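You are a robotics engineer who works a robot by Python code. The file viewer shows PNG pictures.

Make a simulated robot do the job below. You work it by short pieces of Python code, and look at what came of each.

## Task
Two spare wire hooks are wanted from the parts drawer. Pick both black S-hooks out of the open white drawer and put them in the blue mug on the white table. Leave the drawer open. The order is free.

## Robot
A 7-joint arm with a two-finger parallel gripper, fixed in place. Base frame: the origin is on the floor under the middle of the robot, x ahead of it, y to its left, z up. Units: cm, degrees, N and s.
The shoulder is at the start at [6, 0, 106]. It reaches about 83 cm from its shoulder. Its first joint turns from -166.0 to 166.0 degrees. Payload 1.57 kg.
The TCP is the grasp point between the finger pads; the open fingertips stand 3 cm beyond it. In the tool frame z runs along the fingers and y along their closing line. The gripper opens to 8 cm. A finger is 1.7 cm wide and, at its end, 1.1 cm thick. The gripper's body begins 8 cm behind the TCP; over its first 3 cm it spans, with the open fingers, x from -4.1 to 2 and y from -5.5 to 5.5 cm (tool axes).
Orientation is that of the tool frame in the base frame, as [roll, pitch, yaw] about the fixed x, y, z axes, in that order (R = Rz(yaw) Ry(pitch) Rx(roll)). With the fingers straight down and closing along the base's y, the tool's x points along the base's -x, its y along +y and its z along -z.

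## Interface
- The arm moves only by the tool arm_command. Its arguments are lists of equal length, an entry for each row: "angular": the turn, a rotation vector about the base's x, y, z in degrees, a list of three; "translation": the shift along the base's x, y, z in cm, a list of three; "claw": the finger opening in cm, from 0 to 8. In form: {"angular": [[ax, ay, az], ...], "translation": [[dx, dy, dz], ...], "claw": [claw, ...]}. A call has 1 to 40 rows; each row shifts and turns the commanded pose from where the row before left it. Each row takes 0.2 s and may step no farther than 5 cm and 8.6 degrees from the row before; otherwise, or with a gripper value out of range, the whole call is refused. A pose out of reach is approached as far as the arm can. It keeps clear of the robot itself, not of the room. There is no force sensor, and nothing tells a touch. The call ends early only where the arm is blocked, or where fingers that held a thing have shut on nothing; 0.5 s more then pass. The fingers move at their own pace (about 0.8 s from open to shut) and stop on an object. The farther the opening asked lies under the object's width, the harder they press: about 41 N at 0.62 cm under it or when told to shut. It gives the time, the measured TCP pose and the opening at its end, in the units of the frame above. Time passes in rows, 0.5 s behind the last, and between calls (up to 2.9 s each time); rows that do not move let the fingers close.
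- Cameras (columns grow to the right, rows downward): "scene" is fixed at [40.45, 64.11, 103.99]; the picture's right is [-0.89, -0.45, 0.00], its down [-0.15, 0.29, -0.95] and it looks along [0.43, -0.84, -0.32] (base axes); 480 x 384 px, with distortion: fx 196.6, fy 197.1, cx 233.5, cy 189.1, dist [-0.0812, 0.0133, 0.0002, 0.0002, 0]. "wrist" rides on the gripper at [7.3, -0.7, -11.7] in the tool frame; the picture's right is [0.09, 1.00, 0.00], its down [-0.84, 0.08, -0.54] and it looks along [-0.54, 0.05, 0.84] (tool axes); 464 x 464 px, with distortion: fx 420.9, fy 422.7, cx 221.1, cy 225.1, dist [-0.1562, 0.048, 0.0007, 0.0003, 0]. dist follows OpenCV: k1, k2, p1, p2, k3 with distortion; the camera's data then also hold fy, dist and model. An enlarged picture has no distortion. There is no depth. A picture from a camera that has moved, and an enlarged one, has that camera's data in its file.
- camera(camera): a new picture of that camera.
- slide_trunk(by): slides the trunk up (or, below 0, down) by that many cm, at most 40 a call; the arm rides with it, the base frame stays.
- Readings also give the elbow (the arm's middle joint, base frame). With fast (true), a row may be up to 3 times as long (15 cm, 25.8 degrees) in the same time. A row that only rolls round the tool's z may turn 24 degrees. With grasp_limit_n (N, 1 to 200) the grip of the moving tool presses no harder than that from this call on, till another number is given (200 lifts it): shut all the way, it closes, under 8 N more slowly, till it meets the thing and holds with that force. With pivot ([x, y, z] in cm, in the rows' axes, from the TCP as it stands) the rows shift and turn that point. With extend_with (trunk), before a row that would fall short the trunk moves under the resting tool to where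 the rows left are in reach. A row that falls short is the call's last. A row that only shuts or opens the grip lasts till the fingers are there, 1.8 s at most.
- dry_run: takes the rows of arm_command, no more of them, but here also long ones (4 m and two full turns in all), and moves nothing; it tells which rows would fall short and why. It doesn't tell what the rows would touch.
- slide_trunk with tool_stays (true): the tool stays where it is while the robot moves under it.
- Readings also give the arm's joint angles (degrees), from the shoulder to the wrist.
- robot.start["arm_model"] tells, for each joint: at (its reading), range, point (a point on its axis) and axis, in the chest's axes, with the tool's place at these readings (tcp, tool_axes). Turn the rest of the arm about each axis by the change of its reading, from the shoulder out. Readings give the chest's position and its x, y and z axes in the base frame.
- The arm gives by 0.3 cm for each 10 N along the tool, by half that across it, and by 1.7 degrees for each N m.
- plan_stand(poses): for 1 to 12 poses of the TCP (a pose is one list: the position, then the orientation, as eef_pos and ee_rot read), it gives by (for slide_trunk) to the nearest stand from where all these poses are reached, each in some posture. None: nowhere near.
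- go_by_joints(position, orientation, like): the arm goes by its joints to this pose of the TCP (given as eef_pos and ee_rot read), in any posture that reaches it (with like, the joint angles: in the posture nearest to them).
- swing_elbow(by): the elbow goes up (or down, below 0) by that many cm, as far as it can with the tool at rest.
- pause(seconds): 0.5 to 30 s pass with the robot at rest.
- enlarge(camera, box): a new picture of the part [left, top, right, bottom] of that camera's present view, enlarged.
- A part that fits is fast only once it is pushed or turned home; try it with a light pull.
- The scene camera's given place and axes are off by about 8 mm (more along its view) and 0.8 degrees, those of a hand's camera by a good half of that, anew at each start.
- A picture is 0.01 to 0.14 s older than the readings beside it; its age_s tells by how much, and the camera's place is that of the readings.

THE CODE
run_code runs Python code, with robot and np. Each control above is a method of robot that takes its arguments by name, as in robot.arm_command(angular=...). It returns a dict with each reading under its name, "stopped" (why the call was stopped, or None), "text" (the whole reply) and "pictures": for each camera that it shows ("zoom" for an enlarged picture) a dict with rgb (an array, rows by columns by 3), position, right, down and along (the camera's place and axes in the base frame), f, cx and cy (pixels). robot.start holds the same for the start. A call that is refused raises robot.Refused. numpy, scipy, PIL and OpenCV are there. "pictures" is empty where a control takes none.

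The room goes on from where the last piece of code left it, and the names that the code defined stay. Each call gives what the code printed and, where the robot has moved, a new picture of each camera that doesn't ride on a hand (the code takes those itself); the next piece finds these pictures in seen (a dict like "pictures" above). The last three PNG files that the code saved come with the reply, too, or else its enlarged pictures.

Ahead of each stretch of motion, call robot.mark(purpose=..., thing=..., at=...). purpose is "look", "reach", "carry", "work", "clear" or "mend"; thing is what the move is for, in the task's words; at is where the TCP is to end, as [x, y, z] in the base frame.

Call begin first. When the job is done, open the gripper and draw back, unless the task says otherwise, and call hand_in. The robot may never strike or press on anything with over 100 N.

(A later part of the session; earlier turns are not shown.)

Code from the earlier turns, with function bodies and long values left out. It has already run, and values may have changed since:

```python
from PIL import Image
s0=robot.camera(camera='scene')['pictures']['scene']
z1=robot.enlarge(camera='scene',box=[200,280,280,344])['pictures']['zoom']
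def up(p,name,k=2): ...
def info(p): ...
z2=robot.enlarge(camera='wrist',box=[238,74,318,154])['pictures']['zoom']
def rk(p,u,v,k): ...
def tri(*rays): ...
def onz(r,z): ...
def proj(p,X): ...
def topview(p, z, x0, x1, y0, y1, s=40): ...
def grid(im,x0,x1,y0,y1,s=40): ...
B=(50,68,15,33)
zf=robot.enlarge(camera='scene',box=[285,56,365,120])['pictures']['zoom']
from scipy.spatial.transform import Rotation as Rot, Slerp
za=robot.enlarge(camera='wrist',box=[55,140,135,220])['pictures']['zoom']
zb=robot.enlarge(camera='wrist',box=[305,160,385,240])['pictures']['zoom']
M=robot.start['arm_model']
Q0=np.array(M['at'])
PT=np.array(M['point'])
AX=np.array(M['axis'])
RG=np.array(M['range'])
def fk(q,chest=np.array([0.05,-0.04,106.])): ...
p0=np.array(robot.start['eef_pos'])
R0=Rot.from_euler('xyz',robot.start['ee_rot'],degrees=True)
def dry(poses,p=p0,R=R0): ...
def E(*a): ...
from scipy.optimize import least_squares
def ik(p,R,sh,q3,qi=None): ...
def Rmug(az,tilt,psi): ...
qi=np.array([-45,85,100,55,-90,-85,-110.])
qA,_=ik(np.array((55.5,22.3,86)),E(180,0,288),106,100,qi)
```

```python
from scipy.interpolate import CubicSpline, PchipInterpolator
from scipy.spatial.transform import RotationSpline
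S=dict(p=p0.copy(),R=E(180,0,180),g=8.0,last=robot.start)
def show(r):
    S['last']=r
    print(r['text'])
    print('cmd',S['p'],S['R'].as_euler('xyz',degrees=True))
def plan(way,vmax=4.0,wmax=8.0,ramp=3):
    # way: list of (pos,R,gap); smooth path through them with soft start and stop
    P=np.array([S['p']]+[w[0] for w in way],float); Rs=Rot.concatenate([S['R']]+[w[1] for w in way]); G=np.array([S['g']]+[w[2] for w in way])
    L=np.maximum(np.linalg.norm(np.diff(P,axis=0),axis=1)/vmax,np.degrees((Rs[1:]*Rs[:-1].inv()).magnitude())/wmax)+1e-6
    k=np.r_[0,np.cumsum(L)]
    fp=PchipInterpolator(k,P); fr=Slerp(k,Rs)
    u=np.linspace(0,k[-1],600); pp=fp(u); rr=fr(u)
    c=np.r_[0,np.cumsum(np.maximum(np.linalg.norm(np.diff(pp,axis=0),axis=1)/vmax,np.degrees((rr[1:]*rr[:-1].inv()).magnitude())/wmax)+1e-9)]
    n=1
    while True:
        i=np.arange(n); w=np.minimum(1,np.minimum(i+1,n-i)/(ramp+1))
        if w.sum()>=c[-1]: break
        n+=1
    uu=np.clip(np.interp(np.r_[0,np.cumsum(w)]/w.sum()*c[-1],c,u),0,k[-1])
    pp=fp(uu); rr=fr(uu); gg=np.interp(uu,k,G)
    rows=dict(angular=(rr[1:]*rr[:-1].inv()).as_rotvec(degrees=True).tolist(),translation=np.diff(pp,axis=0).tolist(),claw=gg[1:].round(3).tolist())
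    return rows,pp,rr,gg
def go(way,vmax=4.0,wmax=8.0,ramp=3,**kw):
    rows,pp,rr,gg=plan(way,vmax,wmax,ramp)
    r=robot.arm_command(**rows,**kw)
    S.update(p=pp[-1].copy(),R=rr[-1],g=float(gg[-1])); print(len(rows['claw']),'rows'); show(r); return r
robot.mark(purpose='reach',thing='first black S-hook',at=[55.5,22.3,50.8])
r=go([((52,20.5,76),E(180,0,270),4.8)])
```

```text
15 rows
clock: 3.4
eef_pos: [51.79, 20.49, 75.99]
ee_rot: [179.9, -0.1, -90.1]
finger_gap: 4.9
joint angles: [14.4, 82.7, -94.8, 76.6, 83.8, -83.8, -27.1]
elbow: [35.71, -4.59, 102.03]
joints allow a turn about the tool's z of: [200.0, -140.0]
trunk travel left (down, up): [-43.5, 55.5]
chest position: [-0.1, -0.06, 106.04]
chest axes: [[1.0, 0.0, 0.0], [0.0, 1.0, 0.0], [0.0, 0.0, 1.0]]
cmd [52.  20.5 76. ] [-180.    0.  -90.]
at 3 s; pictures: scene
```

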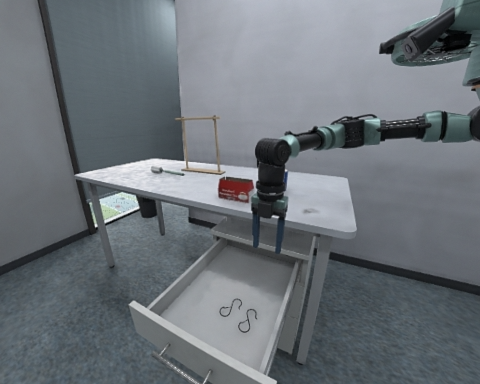

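```python
def Rm(r): return Rot.from_euler('xyz',r['ee_rot'],degrees=True)
r1=r
w1=robot.camera(camera='wrist')['pictures']['wrist']; up(w1,'w1.png'); info(w1)
zs=robot.enlarge(camera='scene',box=[230,80,480,280])['pictures']['zoom']; up(zs,'zs.png')
q1=np.array(r['joint angles'])
for tgt,q3 in (((55.5,22.3,66),80),((55.5,22.3,66),45)):
    qA,c=ik(np.array(tgt),E(180,0,288),106,q3,qi); print(qA,c)
    for t in np.linspace(0,1,9):
        a,b,pts,_=fk(q1+(qA-q1)*t); print(a,b[:,2],'elbow',pts[3],'cam',a+b@np.array([10.5,0,-13]))
```

```text
{'position': array([52.52, 13.24, 87.64]), 'right': array([-1.  , -0.09,  0.  ]), 'down': array([-0.08,  0.84,  0.54]), 'along': array([-0.05,  0.54, -0.84]), 'f': 420.9, 'cx': 221.1, 'cy': 225.1, 'fy': 422.7, 'dist': array([-0.16,  0.05,  0.  ,  0.  ,  0.  ]), 'model': 'radial', 'age_s': 0.072} (464, 464, 3)
[ -50.     65.71   80.     49.52  -65.15  -81.58 -107.24] 2.601127001383314e-21
[51.89 20.53 75.81] [ 0. -0. -1.] elbow [ 35.59  -4.52 101.93] cam [51.86 10.07 88.85]
[58.52 29.53 87.31] [ 0.31  0.22 -0.92] elbow [ 35.93  -0.46 101.96] cam [56.62 16.54 97.64]
[63.33 33.13 98.72] [ 0.53  0.37 -0.76] elbow [ 35.74   3.2  101.85] cam [ 59.64  18.62 106.14]
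[ 67.43  31.65 106.23] [ 0.67  0.41 -0.62] elbow [ 35.14   6.46 101.47] cam [ 61.88  16.76 111.39]
[ 70.98  27.41 107.27] [ 0.73  0.36 -0.59] elbow [ 34.19   9.41 100.72] cam [ 63.75  13.03 111.74]
[ 72.87  23.24 101.52] [ 0.69  0.27 -0.67] elbow [32.88 12.13 99.56] cam [ 64.95   9.71 107.3 ]
[71.46 20.99 90.74] [ 0.55  0.18 -0.82] elbow [31.14 14.67 98.02] cam [64.83  8.3  99.36]
[65.63 20.99 77.91] [ 0.3   0.1  -0.95] elbow [28.88 17.03 96.17] cam [62.88  9.26 89.5 ]
[55.5 22.3 66. ] [-0. -0. -1.] elbow [26.05 19.16 94.15] cam [58.74 12.31 79.  ]
[-42.44  53.18  45.    49.53 -34.51 -92.39 -98.14] 1.4206971925595218e-27
[51.89 20.53 75.81] [ 0. -0. -1.] elbow [ 35.59  -4.52 101.93] cam [51.86 10.07 88.85]
[56.33 28.13 83.02] [ 0.21  0.16 -0.96] elbow [ 35.76  -0.87 100.93] cam [55.46 15.77 94.24]
[59.83 32.37 89.73] [ 0.36  0.29 -0.89] elbow [35.47  2.48 99.86] cam [58.08 18.73 99.23]
[62.89 33.4  94.04] [ 0.46  0.35 -0.82] elbow [34.77  5.5  98.66] cam [ 60.18  19.13 102.32]
[65.38 32.14 94.63] [ 0.5   0.35 -0.79] elbow [33.72  8.19 97.27] cam [ 61.9   17.84 102.55]
[66.66 29.76 91.14] [ 0.48  0.3  -0.83] elbow [32.33 10.54 95.67] cam [62.98 15.91 99.73]
[65.81 27.16 84.23] [ 0.38  0.22 -0.9 ] elbow [30.61 12.55 93.85] cam [63.02 14.14 94.33]
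[62.13 24.7  75.28] [ 0.22  0.12 -0.97] elbow [28.55 14.21 91.86] cam [61.67 12.94 87.14]
[55.5 22.3 66. ] [-0. -0. -1.] elbow [26.16 15.46 89.74] cam [58.74 12.31 79.  ]
at 3 s; pictures: w1.png, zs.png
```

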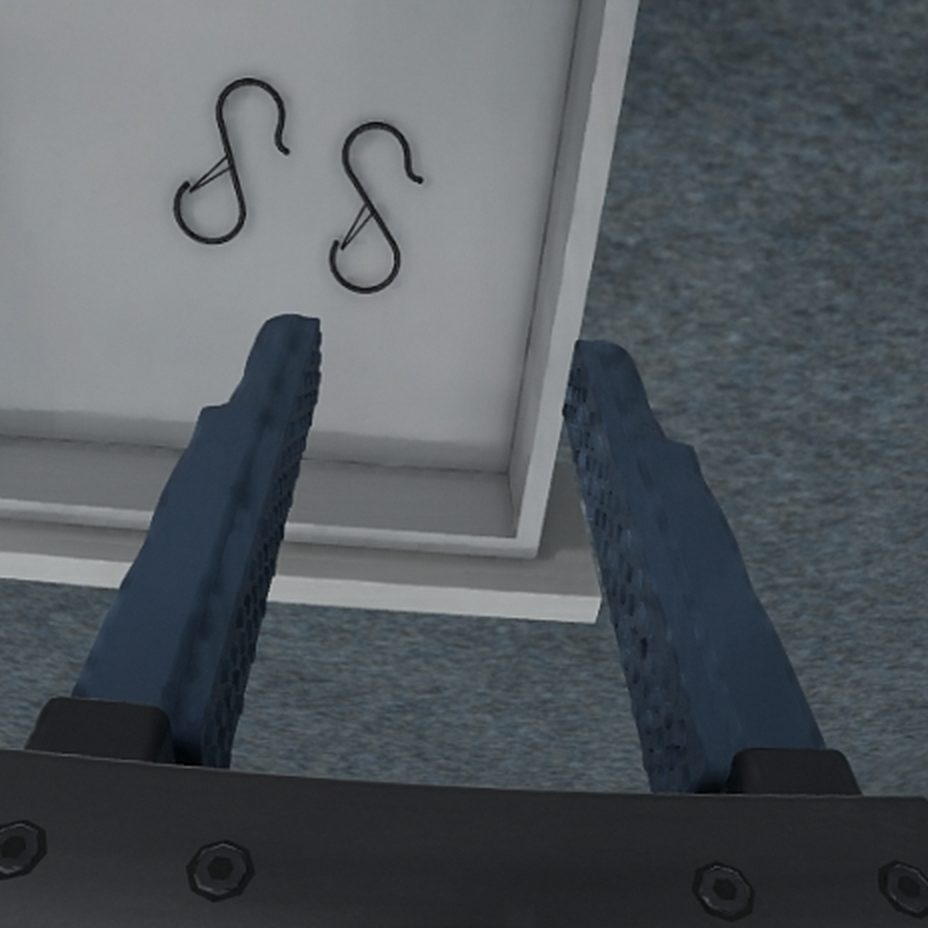

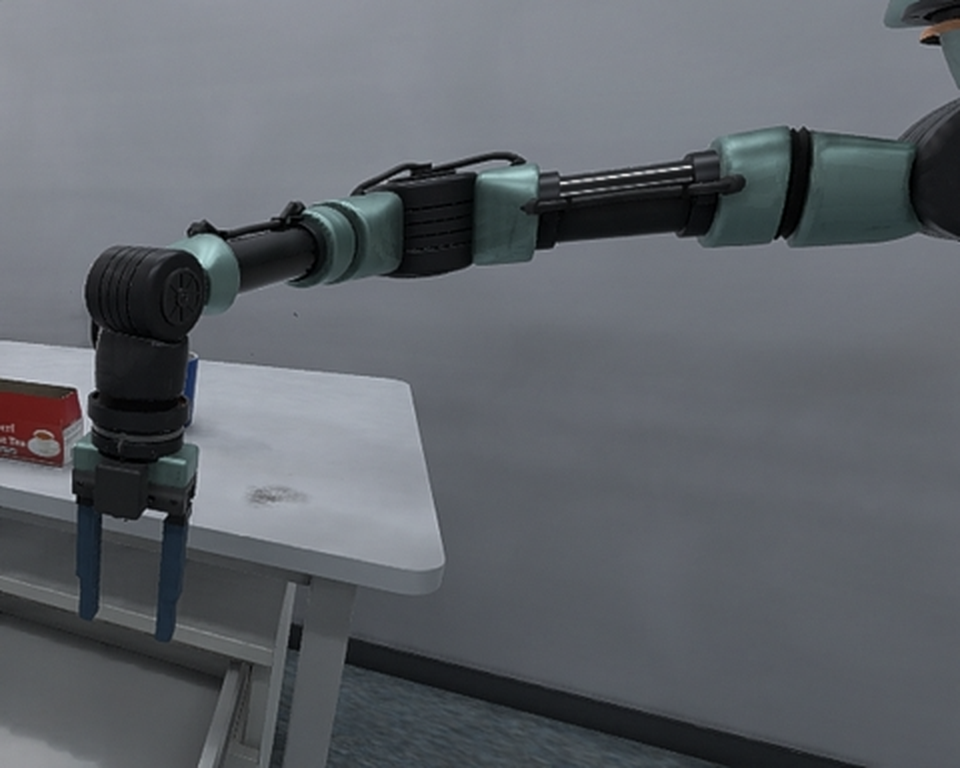

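```python
z4=robot.enlarge(camera='wrist',box=[80,25,220,165])['pictures']['zoom']; up(z4,'z4.png')
z5=robot.enlarge(camera='wrist',box=[140,110,310,280])['pictures']['zoom']; up(z5,'z5.png')
Image.fromarray(grid(topview(z4,47.9,*B,50),*B,50)).save('t.png')
for q3s in (-40,-30,-20):
    qs,c=ik(np.array((52,20.5,76)),E(180,0,270),106,q3s); print(qs,c,fk(qs)[2][3])
qs,c=ik(np.array((52,20.5,76)),E(180,0,270),106,-30)
for tgt,q3 in (((55.5,22.3,65),75),((55.5,22.3,65),55)):
    qA,c=ik(np.array(tgt),E(180,0,288),106,q3,qi); print(qA,c)
    for t in np.linspace(0,1,7):
        a,b,pts,_=fk(qs+(qA-qs)*t); print(a,b[:,2],'elbow',pts[3],'cam',a+b@np.array([10.5,0,-13]))
```

```text
[  -0.39   49.68  -40.     76.4    32.6  -114.56  -46.24] 2.16022859012649e-23 [30.41  2.07 88.35]
[  -4.7    47.45  -32.16   75.92   25.97 -116.    -50.17] 0.04796151215345586 [29.67  3.52 87.6 ]
[  -8.54   46.22  -25.64   74.73   20.62 -116.    -53.58] 0.4587022648613448 [29.14  4.76 87.21]
[ -48.65   62.95   75.     47.64  -60.26  -82.18 -105.45] 2.7376803029485083e-27
[52.15 20.57 75.88] [ 0.  0. -1.] elbow [29.67  3.52 87.6 ] cam [52.13 10.04 88.85]
[58.32 19.44 79.11] [ 0.15  0.06 -0.99] elbow [30.23  5.88 88.98] cam [55.77  8.18 91.2 ]
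[62.26 17.58 80.3 ] [ 0.24  0.07 -0.97] elbow [30.34  8.3  90.19] cam [58.29  6.21 91.88]
[63.93 16.15 78.95] [ 0.25  0.06 -0.97] elbow [30.   10.76 91.2 ] cam [59.79  4.93 90.62]
[63.31 16.17 75.34] [ 0.2   0.04 -0.98] elbow [29.2  13.27 92.  ] cam [60.38  5.16 87.57]
[60.47 18.2  70.33] [ 0.11  0.02 -0.99] elbow [27.92 15.82 92.6 ] cam [60.1   7.5  83.17]
[55.5 22.3 65. ] [-0. -0. -1.] elbow [26.13 18.36 93.07] cam [58.74 12.31 78.  ]
[ -44.77   55.78   55.     47.64  -42.66  -88.38 -100.51] 3.402255601383893e-28
[52.15 20.57 75.88] [ 0.  0. -1.] elbow [29.67  3.52 87.6 ] cam [52.13 10.04 88.85]
[56.6  20.24 77.51] [ 0.1   0.05 -0.99] elbow [29.87  5.69 88.43] cam [55.08  9.09 89.86]
[59.6  19.49 77.73] [ 0.16  0.07 -0.99] elbow [29.76  7.87 89.13] cam [57.31  8.12 89.77]
[61.02 18.89 76.33] [ 0.17  0.07 -0.98] elbow [29.33 10.03 89.7 ] cam [58.81  7.57 88.41]
[60.83 18.98 73.44] [ 0.14  0.05 -0.99] elbow [28.59 12.18 90.13] cam [59.58  7.86 85.86]
[58.97 20.07 69.48] [ 0.08  0.03 -1.  ] elbow [27.51 14.3  90.41] cam [59.59  9.36 82.29]
[55.5 22.3 65. ] [-0. -0. -1.] elbow [26.1  16.37 90.57] cam [58.74 12.31 78.  ]
at 3 s; pictures: z4.png, z5.png, t.png
```

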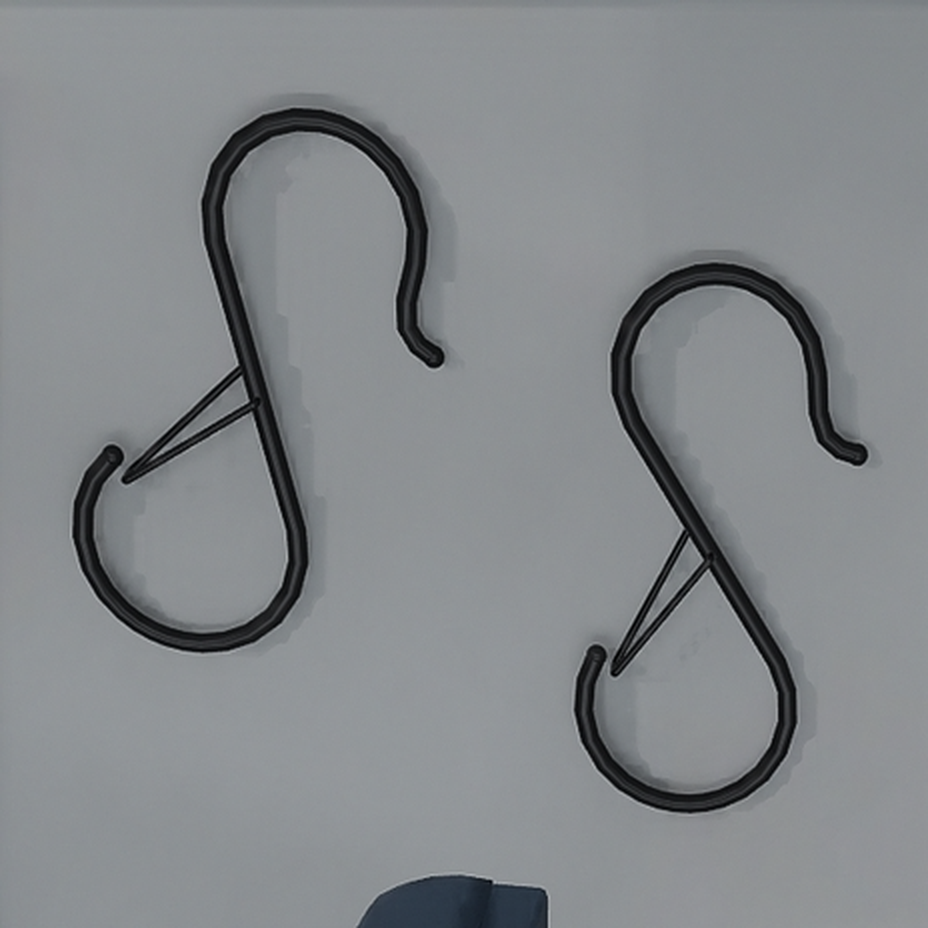

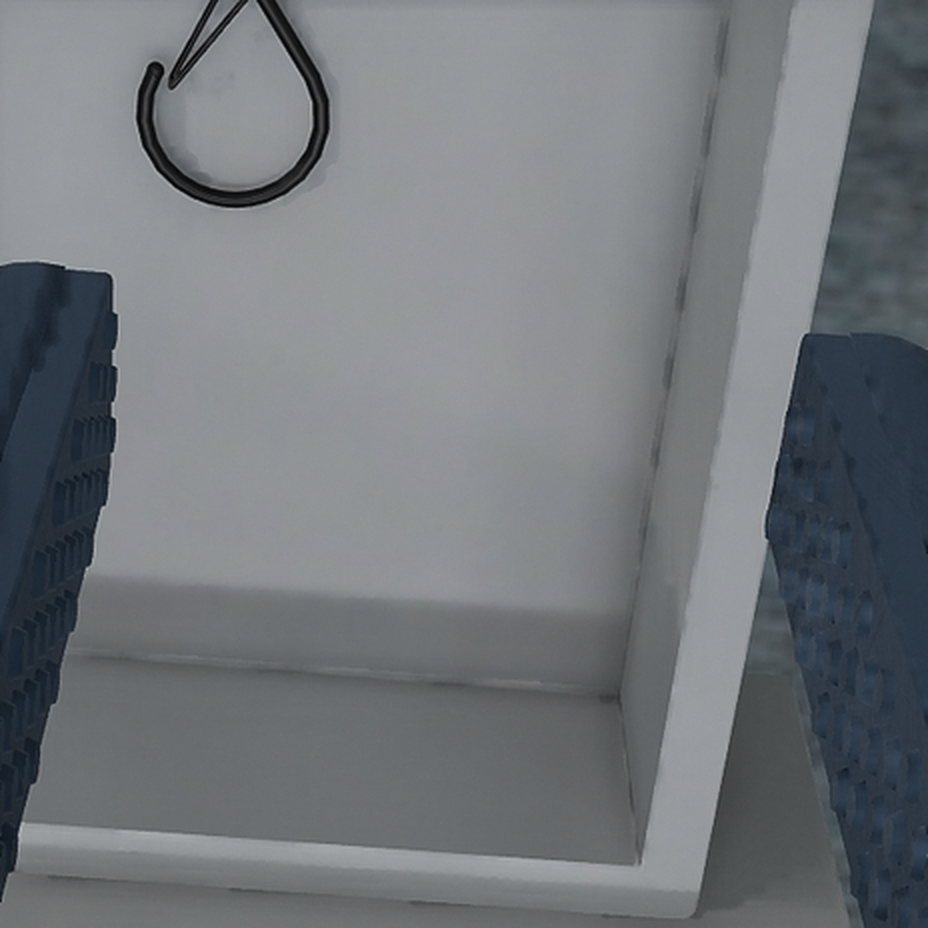

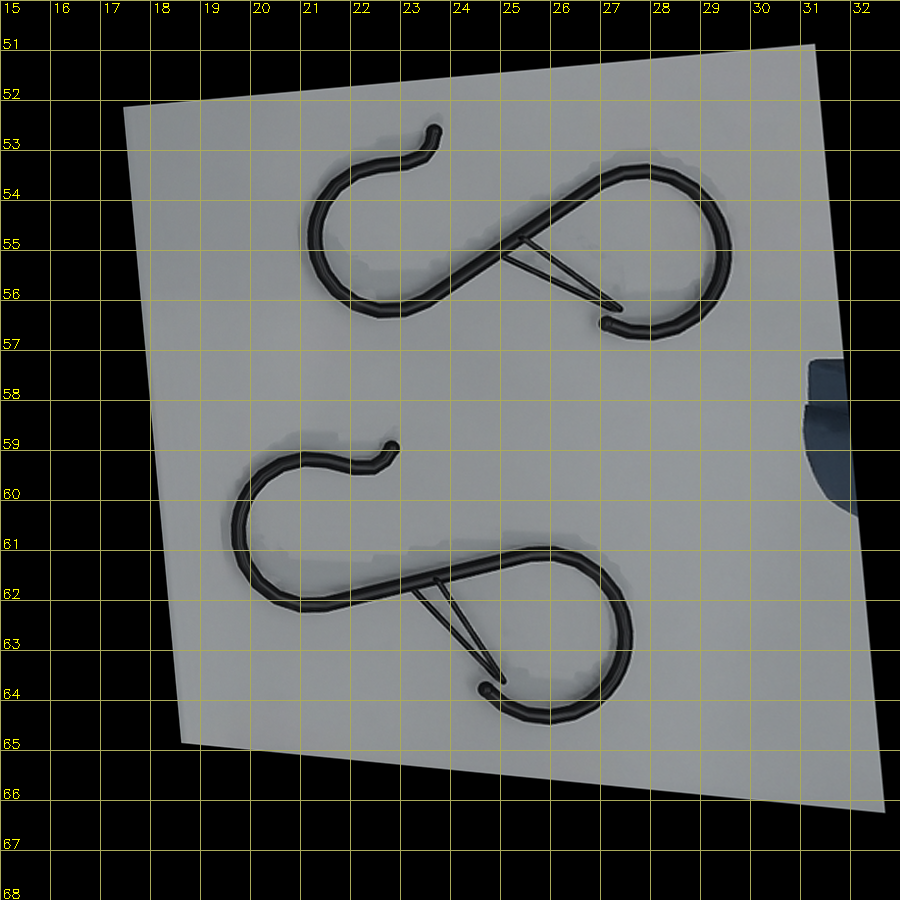

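```python
r=robot.swing_elbow(by=-14); show(r)
qs=np.array(r['joint angles'])
tgt=np.array((54.9,22.6,66)); qA,c=ik(tgt,E(180,0,288),r['chest position'][2],68,qi); print(qA,c)
for t in np.linspace(0,1,7):
    a,b,pts,_=fk(qs+(qA-qs)*t,np.array(r['chest position'])); print(a,b[:,2],'elbow',pts[3],'cam',a+b@np.array([10.5,0,-13]))
if qs[2]>-48:
    r=robot.go_by_joints(position=tgt.tolist(),orientation=[180,0,-72],like=qA.tolist())
    S.update(p=tgt.copy(),R=E(180,0,288)); show(r)
    r2=r; w2=robot.camera(camera='wrist')['pictures']['wrist']; up(w2,'w2.png')
```

```text
clock: 5.2
eef_pos: [51.83, 20.48, 75.98]
ee_rot: [179.9, -0.1, -89.7]
finger_gap: 4.9
joint angles: [-0.2, 49.6, -40.4, 76.5, 32.9, -114.4, -46.3]
elbow: [30.11, 1.94, 88.42]
trunk travel left (down, up): [-43.5, 55.5]
chest position: [0.06, -0.07, 106.0]
chest axes: [[1.0, 0.0, 0.0], [0.0, 1.0, 0.0001], [0.0, -0.0001, 1.0]]
cmd [52.  20.5 76. ] [-180.    0.  -90.]
[ -50.07   59.91   68.     51.79  -53.47  -86.84 -104.8 ] 8.16864948833939e-27
[51.91 20.52 75.87] [-0.  0. -1.] elbow [30.39  1.98 88.31] cam [51.99 10.01 88.86]
[57.89 20.65 79.8 ] [ 0.16  0.08 -0.98] elbow [30.78  4.8  89.43] cam [55.62  9.2  91.76]
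[61.83 19.69 81.69] [ 0.26  0.1  -0.96] elbow [30.68  7.62 90.37] cam [58.18  7.93 92.98]
[63.63 18.63 80.83] [ 0.28  0.1  -0.96] elbow [30.08 10.41 91.09] cam [59.72  6.94 92.12]
[63.15 18.45 77.36] [ 0.23  0.07 -0.97] elbow [28.99 13.17 91.58] cam [60.3   7.03 89.22]
[60.25 19.75 72.06] [ 0.13  0.04 -0.99] elbow [27.39 15.87 91.85] cam [59.85  8.8  84.67]
[54.91 22.57 66.  ] [-0. -0. -1.] elbow [25.24 18.48 91.95] cam [58.15 12.58 79.  ]
clock: 8.8
eef_pos: [54.96, 22.66, 66.02]
ee_rot: [-179.8, -0.1, -72.2]
finger_gap: 4.9
joint angles: [-50.2, 60.2, 68.8, 51.9, -54.2, -86.3, -104.9]
elbow: [25.29, 18.5, 92.04]
trunk travel left (down, up): [-43.5, 55.5]
chest position: [0.06, -0.07, 106.05]
chest axes: [[1.0, 0.0, 0.0], [0.0, 1.0, 0.0], [0.0, 0.0, 1.0]]
cmd [54.9 22.6 66. ] [180.   0. -72.]
at 9 s; pictures: scene, w2.png
```

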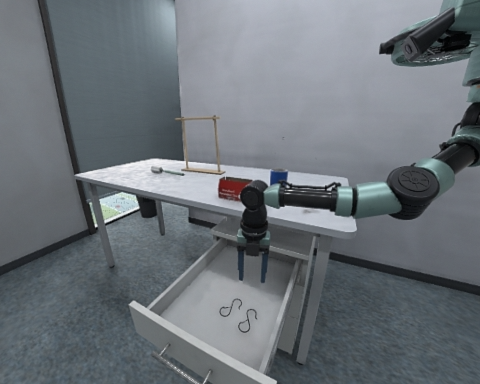

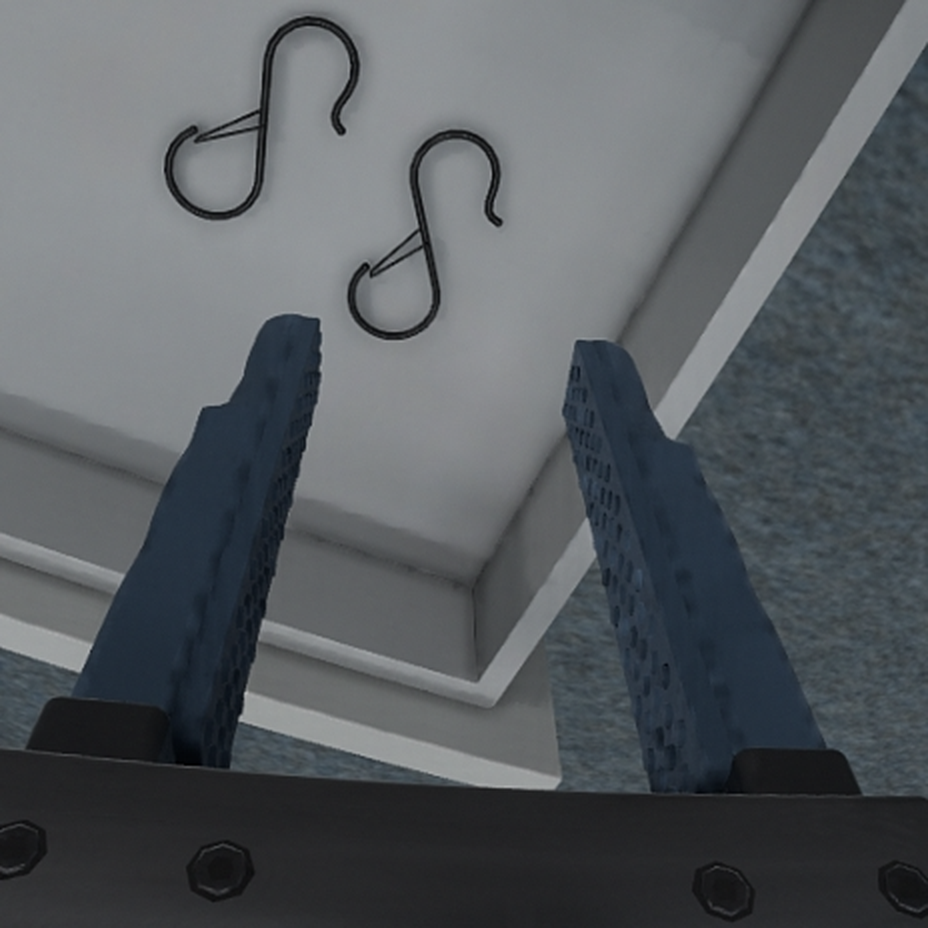

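```python
z6=robot.enlarge(camera='wrist',box=[75,0,260,185])['pictures']['zoom']; up(z6,'z6.png')
r=robot.slide_trunk(by=-13); S['p']=S['p']+[0,0,-13]; show(r); r3=r
w3=robot.camera(camera='wrist')['pictures']['wrist']; up(w3,'w3.png')
z7=robot.enlarge(camera='wrist',box=[110,95,320,305])['pictures']['zoom']; up(z7,'z7.png')
```

```text
clock: 11.1
eef_pos: [54.99, 22.67, 53.07]
ee_rot: [-179.9, -0.1, -72.2]
finger_gap: 4.9
joint angles: [-50.2, 60.4, 69.0, 51.8, -54.5, -86.4, -104.8]
elbow: [25.31, 18.66, 79.23]
trunk travel left (down, up): [-30.5, 68.5]
chest position: [-0.07, -0.05, 93.14]
chest axes: [[1.0, 0.0, 0.0], [0.0, 1.0, 0.0], [0.0, 0.0, 1.0]]
cmd [54.9 22.6 53. ] [180.   0. -72.]
at 11 s; pictures: scene, z6.png, w3.png, z7.png
```

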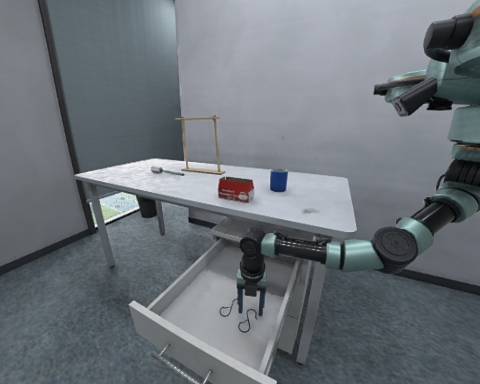

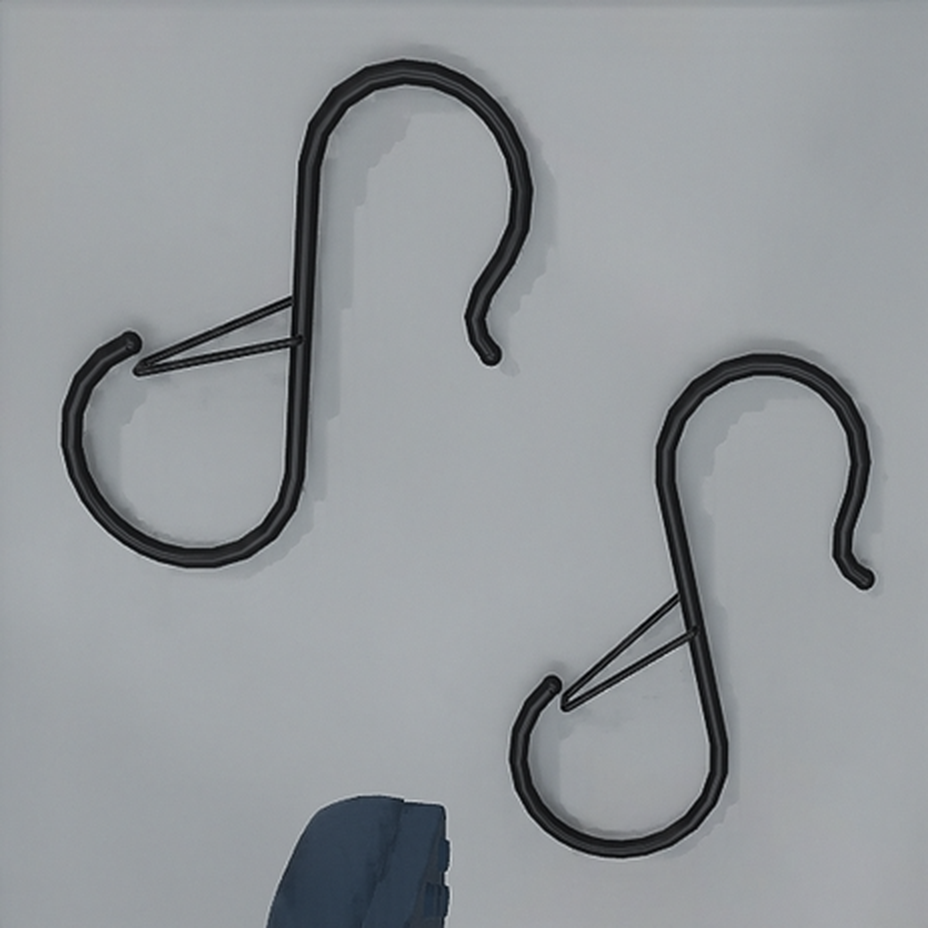

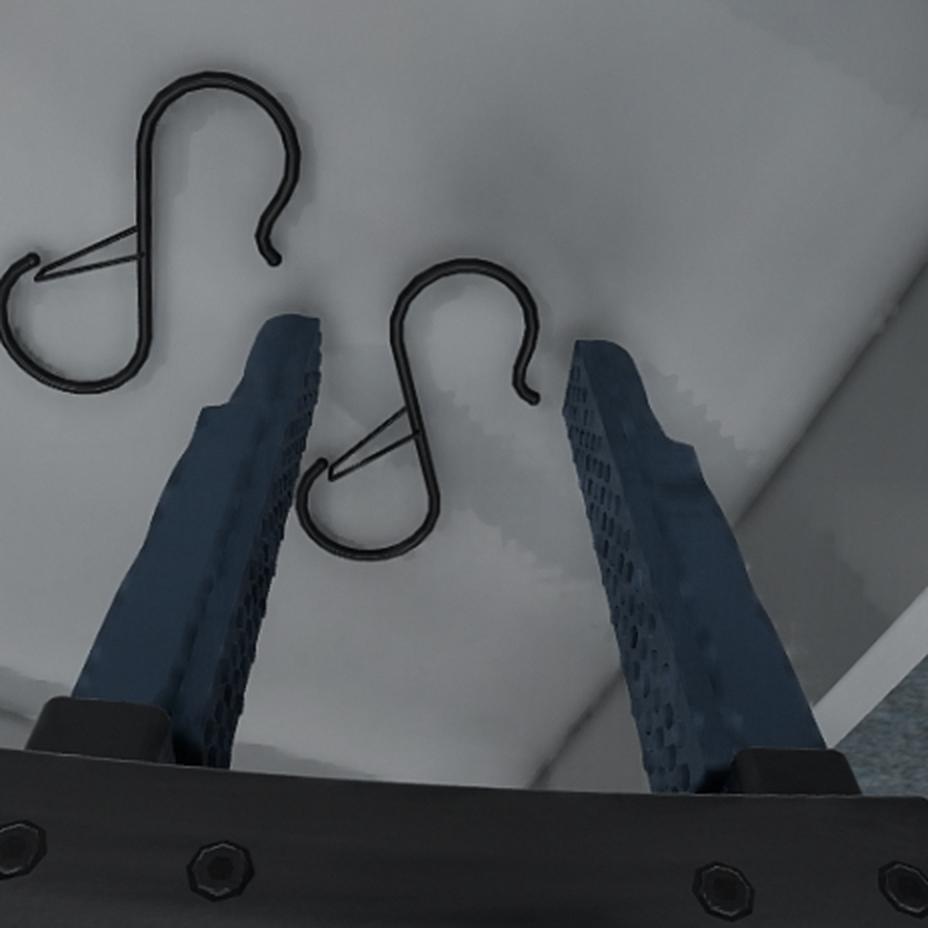

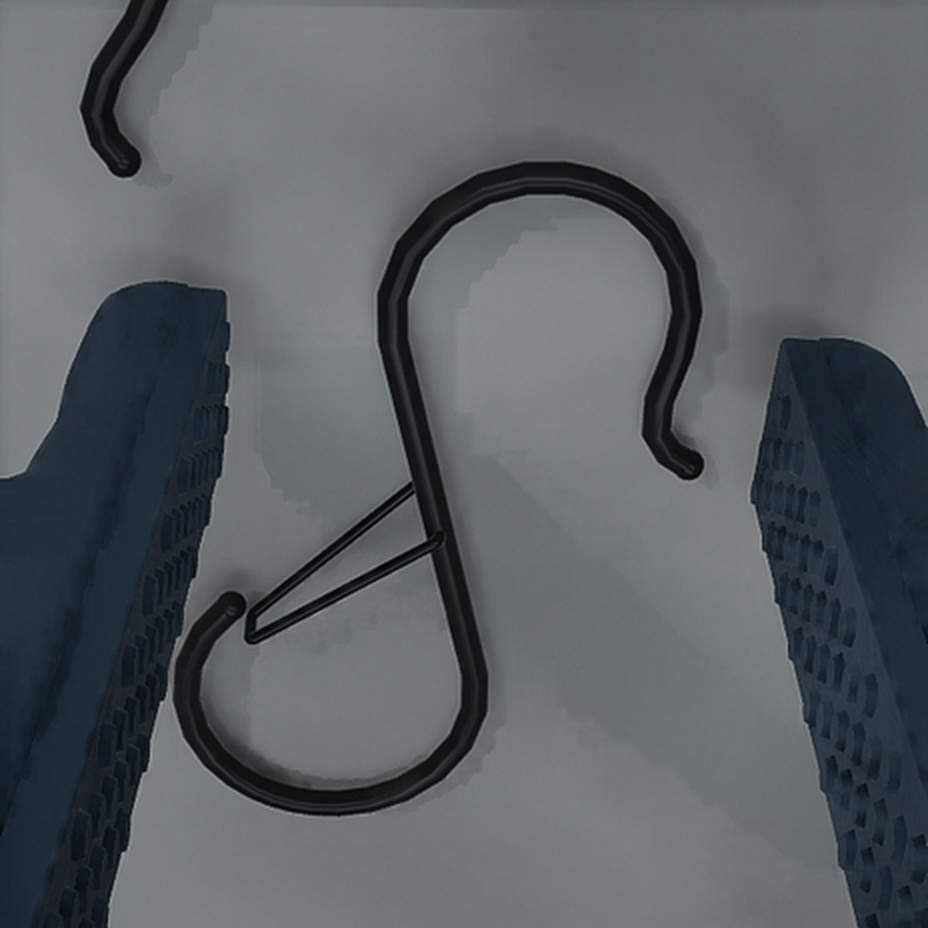

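```python
def corr(p,h,e=np.zeros(6)):
    Rc=np.stack([p['right'],p['down'],p['along']],1)
    pos=np.array(p['position'])+Rc@h[:3]+e[:3]
    Rn=Rot.from_rotvec(e[3:],degrees=True).as_matrix()@Rc@Rot.from_rotvec(h[3:],degrees=True).as_matrix()
    q=dict(p); q.update(position=pos,right=Rn[:,0],down=Rn[:,1],along=Rn[:,2]); return q
names=['At','Ae','Bt','Be']
obs=[(z2,0,dict(At=(460,119),Ae=(629,385),Bt=(344,510),Be=(408,800))),
     (z4,1,dict(At=(857,454),Ae=(596,655),Bt=(434,357),Be=(113,455))),
     (z6,2,dict(At=(865,579),Ae=(552,685),Bt=(491,355),Be=(131,343))),
     (z7,3,dict(At=(689,464),Ae=(231,605),Bt=(123,162))),
     (w3,3,dict(Be=(33,260))),
     (z1,-1,dict(At=(667,455),Ae=(489,493),Bt=(472,335),Be=(298,312)))]
fobs=[(za,robot.start,(1,-1),(763,207)),(za,robot.start,(-1,-1),(778,622)),(zb,robot.start,(1,1),(240,172)),(zb,robot.start,(-1,1),(140,570)),
      (z7,r3,(1,-1),(226,290)),(z7,r3,(-1,-1),(223,457)),(z7,r3,(1,1),(782,338)),(z7,r3,(-1,1),(752,495))]
def res(x):
    h=x[:6]; hs=x[6:12]; X=x[12:24].reshape(4,3); e=x[24:48].reshape(4,6); fw,fg=x[48:50]
    out=[h[:3]/.4,h[3:]/.45,hs[:3]/.9,hs[3:]/.8,e[:,:3].ravel()/.04,e[:,3:].ravel()/.07,[(fw-.82)/.04,fg/.04]]
    for p,i,d in obs:
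        q=corr(p,hs) if i<0 else corr(p,h,e[i])
        for n,uv in d.items(): out.append((proj(q,X[names.index(n)])[0]*2+.5-uv)/1.0)
    for p,rr,(sx,sy),uv in fobs:
        Xf=np.array(rr['eef_pos'])+Rm(rr).apply([sx*fw,sy*(rr['finger_gap']/2+fg),3])
        out.append((proj(corr(p,h),Xf)[0]*2+.5-uv)/(p['f']/400))
    return np.concatenate(out)
x0=np.r_[np.zeros(12),53,23,48,57,27,48,59,22,48,64,24,48,np.zeros(24),.82,0]
s=least_squares(res,x0); x=s.x; sd=np.sqrt(np.diag(np.linalg.inv(s.jac.T@s.jac)))
print(s.cost); print('hand',x[:6],sd[:6]); print('scene',x[6:12]); print(x[12:24].reshape(4,3),sd[12:15]); print(x[24:48].reshape(4,6),x[48:])
H=x[:6].copy(); HS=x[6:12].copy(); XP=x[12:24].reshape(4,3).copy()
B=(50,66,17,31)
Image.fromarray(grid(topview(corr(z7,H),XP[:2,2].mean(),*B,60),*B,60)).save('t.png')
zs=robot.enlarge(camera='scene',box=[210,280,290,344])['pictures']['zoom']; up(zs,'zs.png')
print(proj(corr(zs,HS),np.array(r3['eef_pos'])+Rm(r3).apply([(.82,-2.45,3),(-.82,-2.45,3),(.82,2.45,3),(-.82,2.45,3)]))*2+.5)
```

```text
15.774728453721112
hand [-0.16  0.01 -0.4   0.21  0.17  0.11] [0.03 0.03 0.11 0.1  0.11 0.11]
scene [ 0.32 -0.02 -0.26  0.5  -0.02 -0.43]
[[52.67 23.15 48.86]
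 [56.43 26.46 49.07]
 [58.89 22.33 48.85]
 [63.58 24.11 49.02]] [0.04 0.05 0.12]
[[-0.01 -0.01 -0.   -0.03  0.03  0.02]
 [ 0.    0.   -0.   -0.   -0.01  0.01]
 [-0.02  0.01 -0.01  0.    0.03 -0.  ]
 [ 0.02 -0.    0.01  0.01 -0.01 -0.04]] [0.83 0.05]
[[395.59 328.52]
 [388.69 382.06]
 [570.94 355.4 ]
 [568.65 410.35]]
at 11 s; pictures: t.png, zs.png
```

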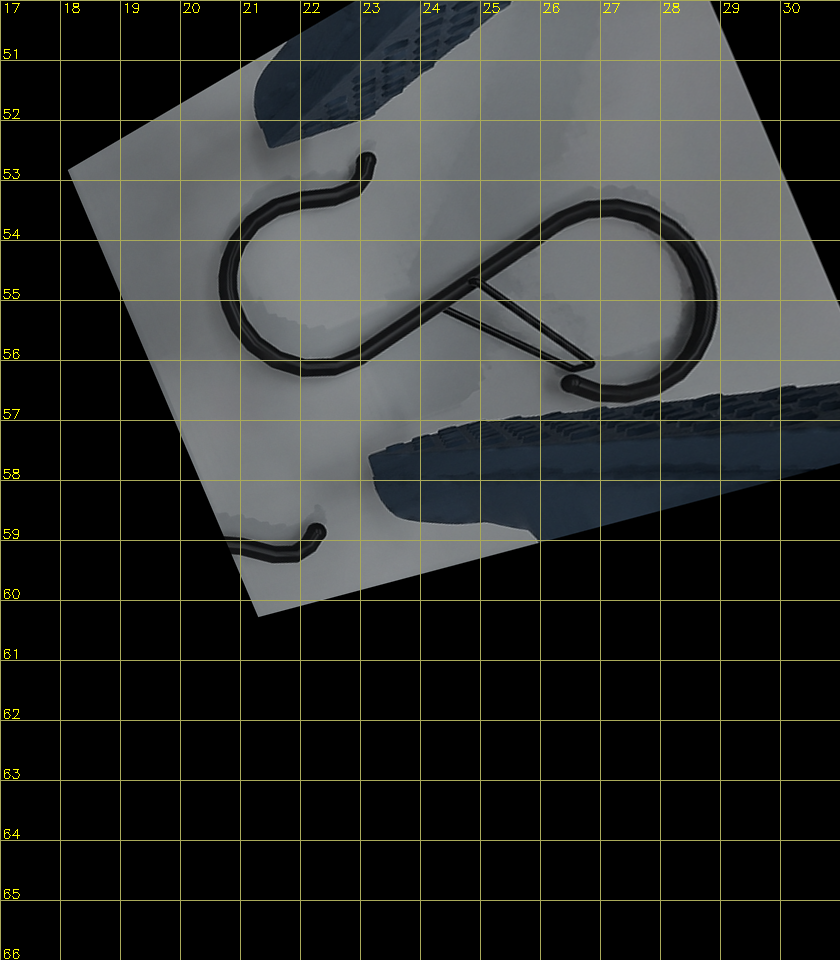

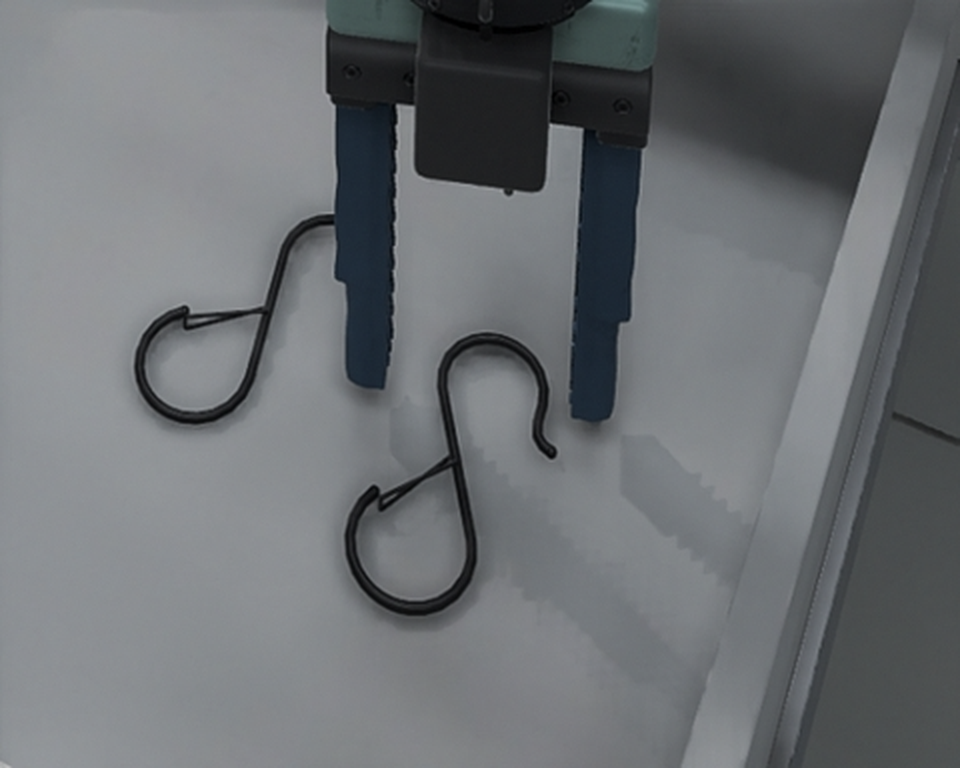

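```python
zq=robot.enlarge(camera='scene',box=[232,298,272,330])['pictures']['zoom']; up(zq,'zq.png')
print(proj(corr(zq,HS),np.array(r3['eef_pos'])+Rm(r3).apply([(-.83,-2.5,3),(-.83,2.5,3)]))*2+.5, proj(corr(zq,HS),XP[:2])*2+.5)
zl=robot.enlarge(camera='wrist',box=[120,145,197,222])['pictures']['zoom']; up(zl,'zl.png')
zr=robot.enlarge(camera='wrist',box=[255,155,332,232])['pictures']['zoom']; up(zr,'zr.png')
for p,sy in ((zl,-1),(zr,1)):
    print(proj(corr(p,H),np.array(r3['eef_pos'])+Rm(r3).apply([(.83,sy*2.5,3),(-.83,sy*2.5,3)]))*2+.5)
```

```text
[[253.79 352.58]
 [621.15 410.34]] [[583.54 494.32]
 [229.3  571.33]]
[[475.79 182.94]
 [469.42 630.81]]
[[385.5  192.17]
 [300.9  626.05]]
at 11 s; pictures: zq.png, zl.png, zr.png
```

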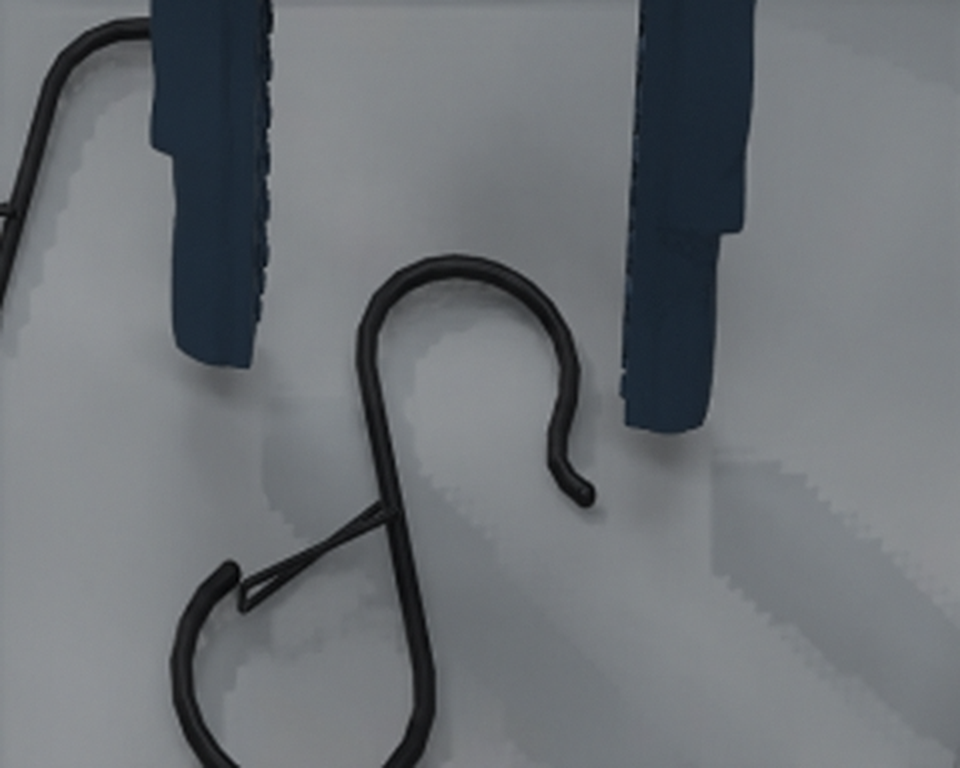

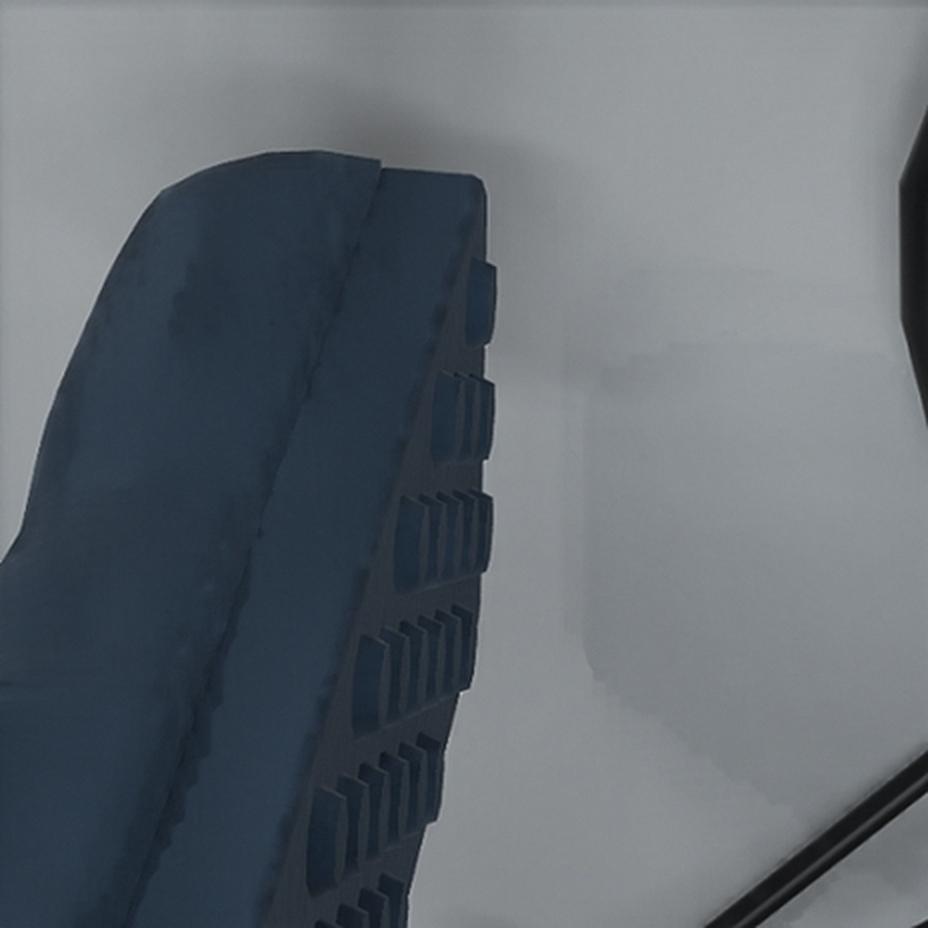

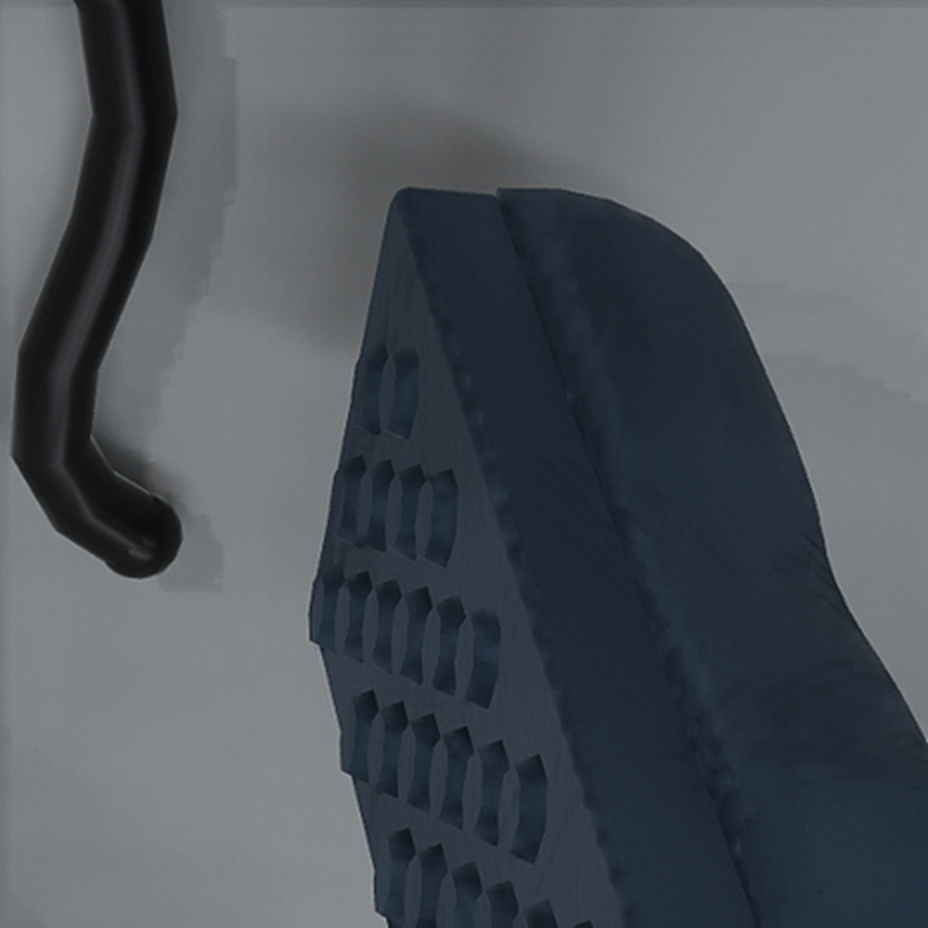

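```python
fobs=[(za,robot.start,(1,-1),(763,207),0),(za,robot.start,(-1,-1),(778,622),0),(zb,robot.start,(1,1),(240,172),0),(zb,robot.start,(-1,1),(140,570),0),
      (zl,r3,(1,-1),(486,176),1),(zl,r3,(-1,-1),(480,620),1),(zr,r3,(1,1),(394,187),1),(zr,r3,(-1,1),(310,610),1),
      (zq,r3,(-1,-1),(250,369),-1),(zq,r3,(-1,1),(625,425),-1)]
def res(x):
    h=x[:6]; hs=x[6:12]; X=x[12:24].reshape(4,3); e=x[24:48].reshape(4,6); fw,fg0,fg1,fz,fx=x[48:53]
    out=[h[:3]/.4,h[3:]/.45,hs[:3]/.9,hs[3:]/.8,e[:,:3].ravel()/.04,e[:,3:].ravel()/.07,[(fw-.82)/.04,(fg0-.04)/.05,(fg1-fg0)/.03,(fz-3)/.25,fx/.05]]
    for p,i,d in obs:
        q=corr(p,hs) if i<0 else corr(p,h,e[i])
        for n,uv in d.items(): out.append((proj(q,X[names.index(n)])[0]*2+.5-uv)/1.0)
    for p,rr,(sx,sy),uv,k in fobs:
        Xf=np.array(rr['eef_pos'])+Rm(rr).apply([sx*fw+fx,sy*(rr['finger_gap']/2+(fg1 if k else fg0)),fz])
        out.append((proj(corr(p,h),Xf)[0]*2+.5-uv)/5 if k>=0 else (proj(corr(p,hs),Xf+e[3,:3])[0]*2+.5-uv)/2)
    return np.concatenate(out)
s=least_squares(res,np.r_[x[:48],.82,0,0,3,0]); x=s.x; C=np.linalg.inv(s.jac.T@s.jac); sd=np.sqrt(np.diag(C))
print(s.cost); print('hand',x[:6],sd[:6]); print('scene',x[6:12]); print(x[12:24].reshape(4,3),sd[12:15]); print(x[24:48].reshape(4,6),x[48:],sd[48:])
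print('TCP z at touch',x[14]-.16+x[51],np.sqrt(C[14,14]+C[51,51]+2*C[14,51]))
H=x[:6].copy(); HS=x[6:12].copy(); XP=x[12:24].reshape(4,3).copy(); FZ=x[51]
B=(51,60,19,30)
Image.fromarray(grid(topview(corr(z7,H),XP[0,2]+.05,*B,80),*B,80)).save('t.png')
```

```text
25.198391218576106
hand [-0.15 -0.08 -0.45  0.13  0.12  0.1 ] [0.03 0.13 0.18 0.1  0.1  0.09]
scene [ 0.42  0.08 -0.12  0.57  0.01 -0.23]
[[52.71 23.09 48.87]
 [56.47 26.4  49.08]
 [58.93 22.27 48.87]
 [63.61 24.05 49.06]] [0.04 0.05 0.21]
[[-0.   -0.01 -0.   -0.02  0.01  0.01]
 [ 0.   -0.   -0.01 -0.01 -0.01  0.01]
 [-0.02  0.   -0.01 -0.    0.03 -0.  ]
 [ 0.02  0.01  0.01  0.03 -0.03 -0.04]] [ 0.83  0.09  0.08  3.2  -0.01] [0.01 0.02 0.01 0.21 0.05]
TCP z at touch 51.90129649875297 0.048208842595924555
at 11 s; pictures: t.png
```

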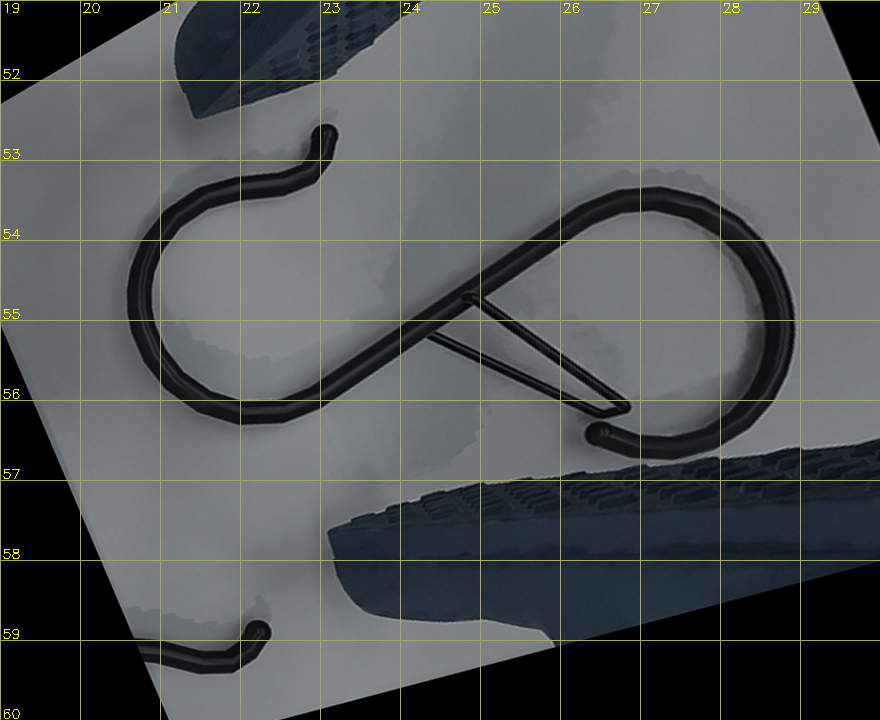

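```python
robot.mark(purpose='reach',thing='first black S-hook',at=[54.73,22.18,51.9])
S['p']=np.array(r3['eef_pos'])
r=go([((54.78,22.27,52.5),E(180,0,288),4.3),((54.73,22.18,51.88),E(180,0,288),4.3)],vmax=0.5,ramp=2); r4=r
z8=robot.enlarge(camera='wrist',box=[110,95,320,305])['pictures']['zoom']; up(z8,'z8.png')
zq2=robot.enlarge(camera='scene',box=[232,298,272,330])['pictures']['zoom']; up(zq2,'zq.png')
print(proj(corr(z8,H),XP[:3])*2+.5)
```

```text
5 rows
clock: 12.3
eef_pos: [54.7, 22.2, 52.0]
ee_rot: [-179.8, 0.0, -72.2]
finger_gap: 4.2
joint angles: [-50.3, 59.1, 69.3, 52.2, -53.6, -85.6, -105.3]
elbow: [24.84, 18.62, 78.53]
joints allow a turn about the tool's z of: [280.0, -70.0]
trunk travel left (down, up): [-30.5, 68.5]
chest position: [-0.09, -0.06, 93.15]
chest axes: [[1.0, 0.0, 0.0002], [0.0, 1.0, 0.0001], [-0.0002, -0.0001, 1.0]]
cmd [54.73 22.18 51.88] [180.   0. -72.]
[[647.07 529.35]
 [177.27 672.05]
 [ 58.36 222.73]]
at 12 s; pictures: scene, z8.png, zq.png
```

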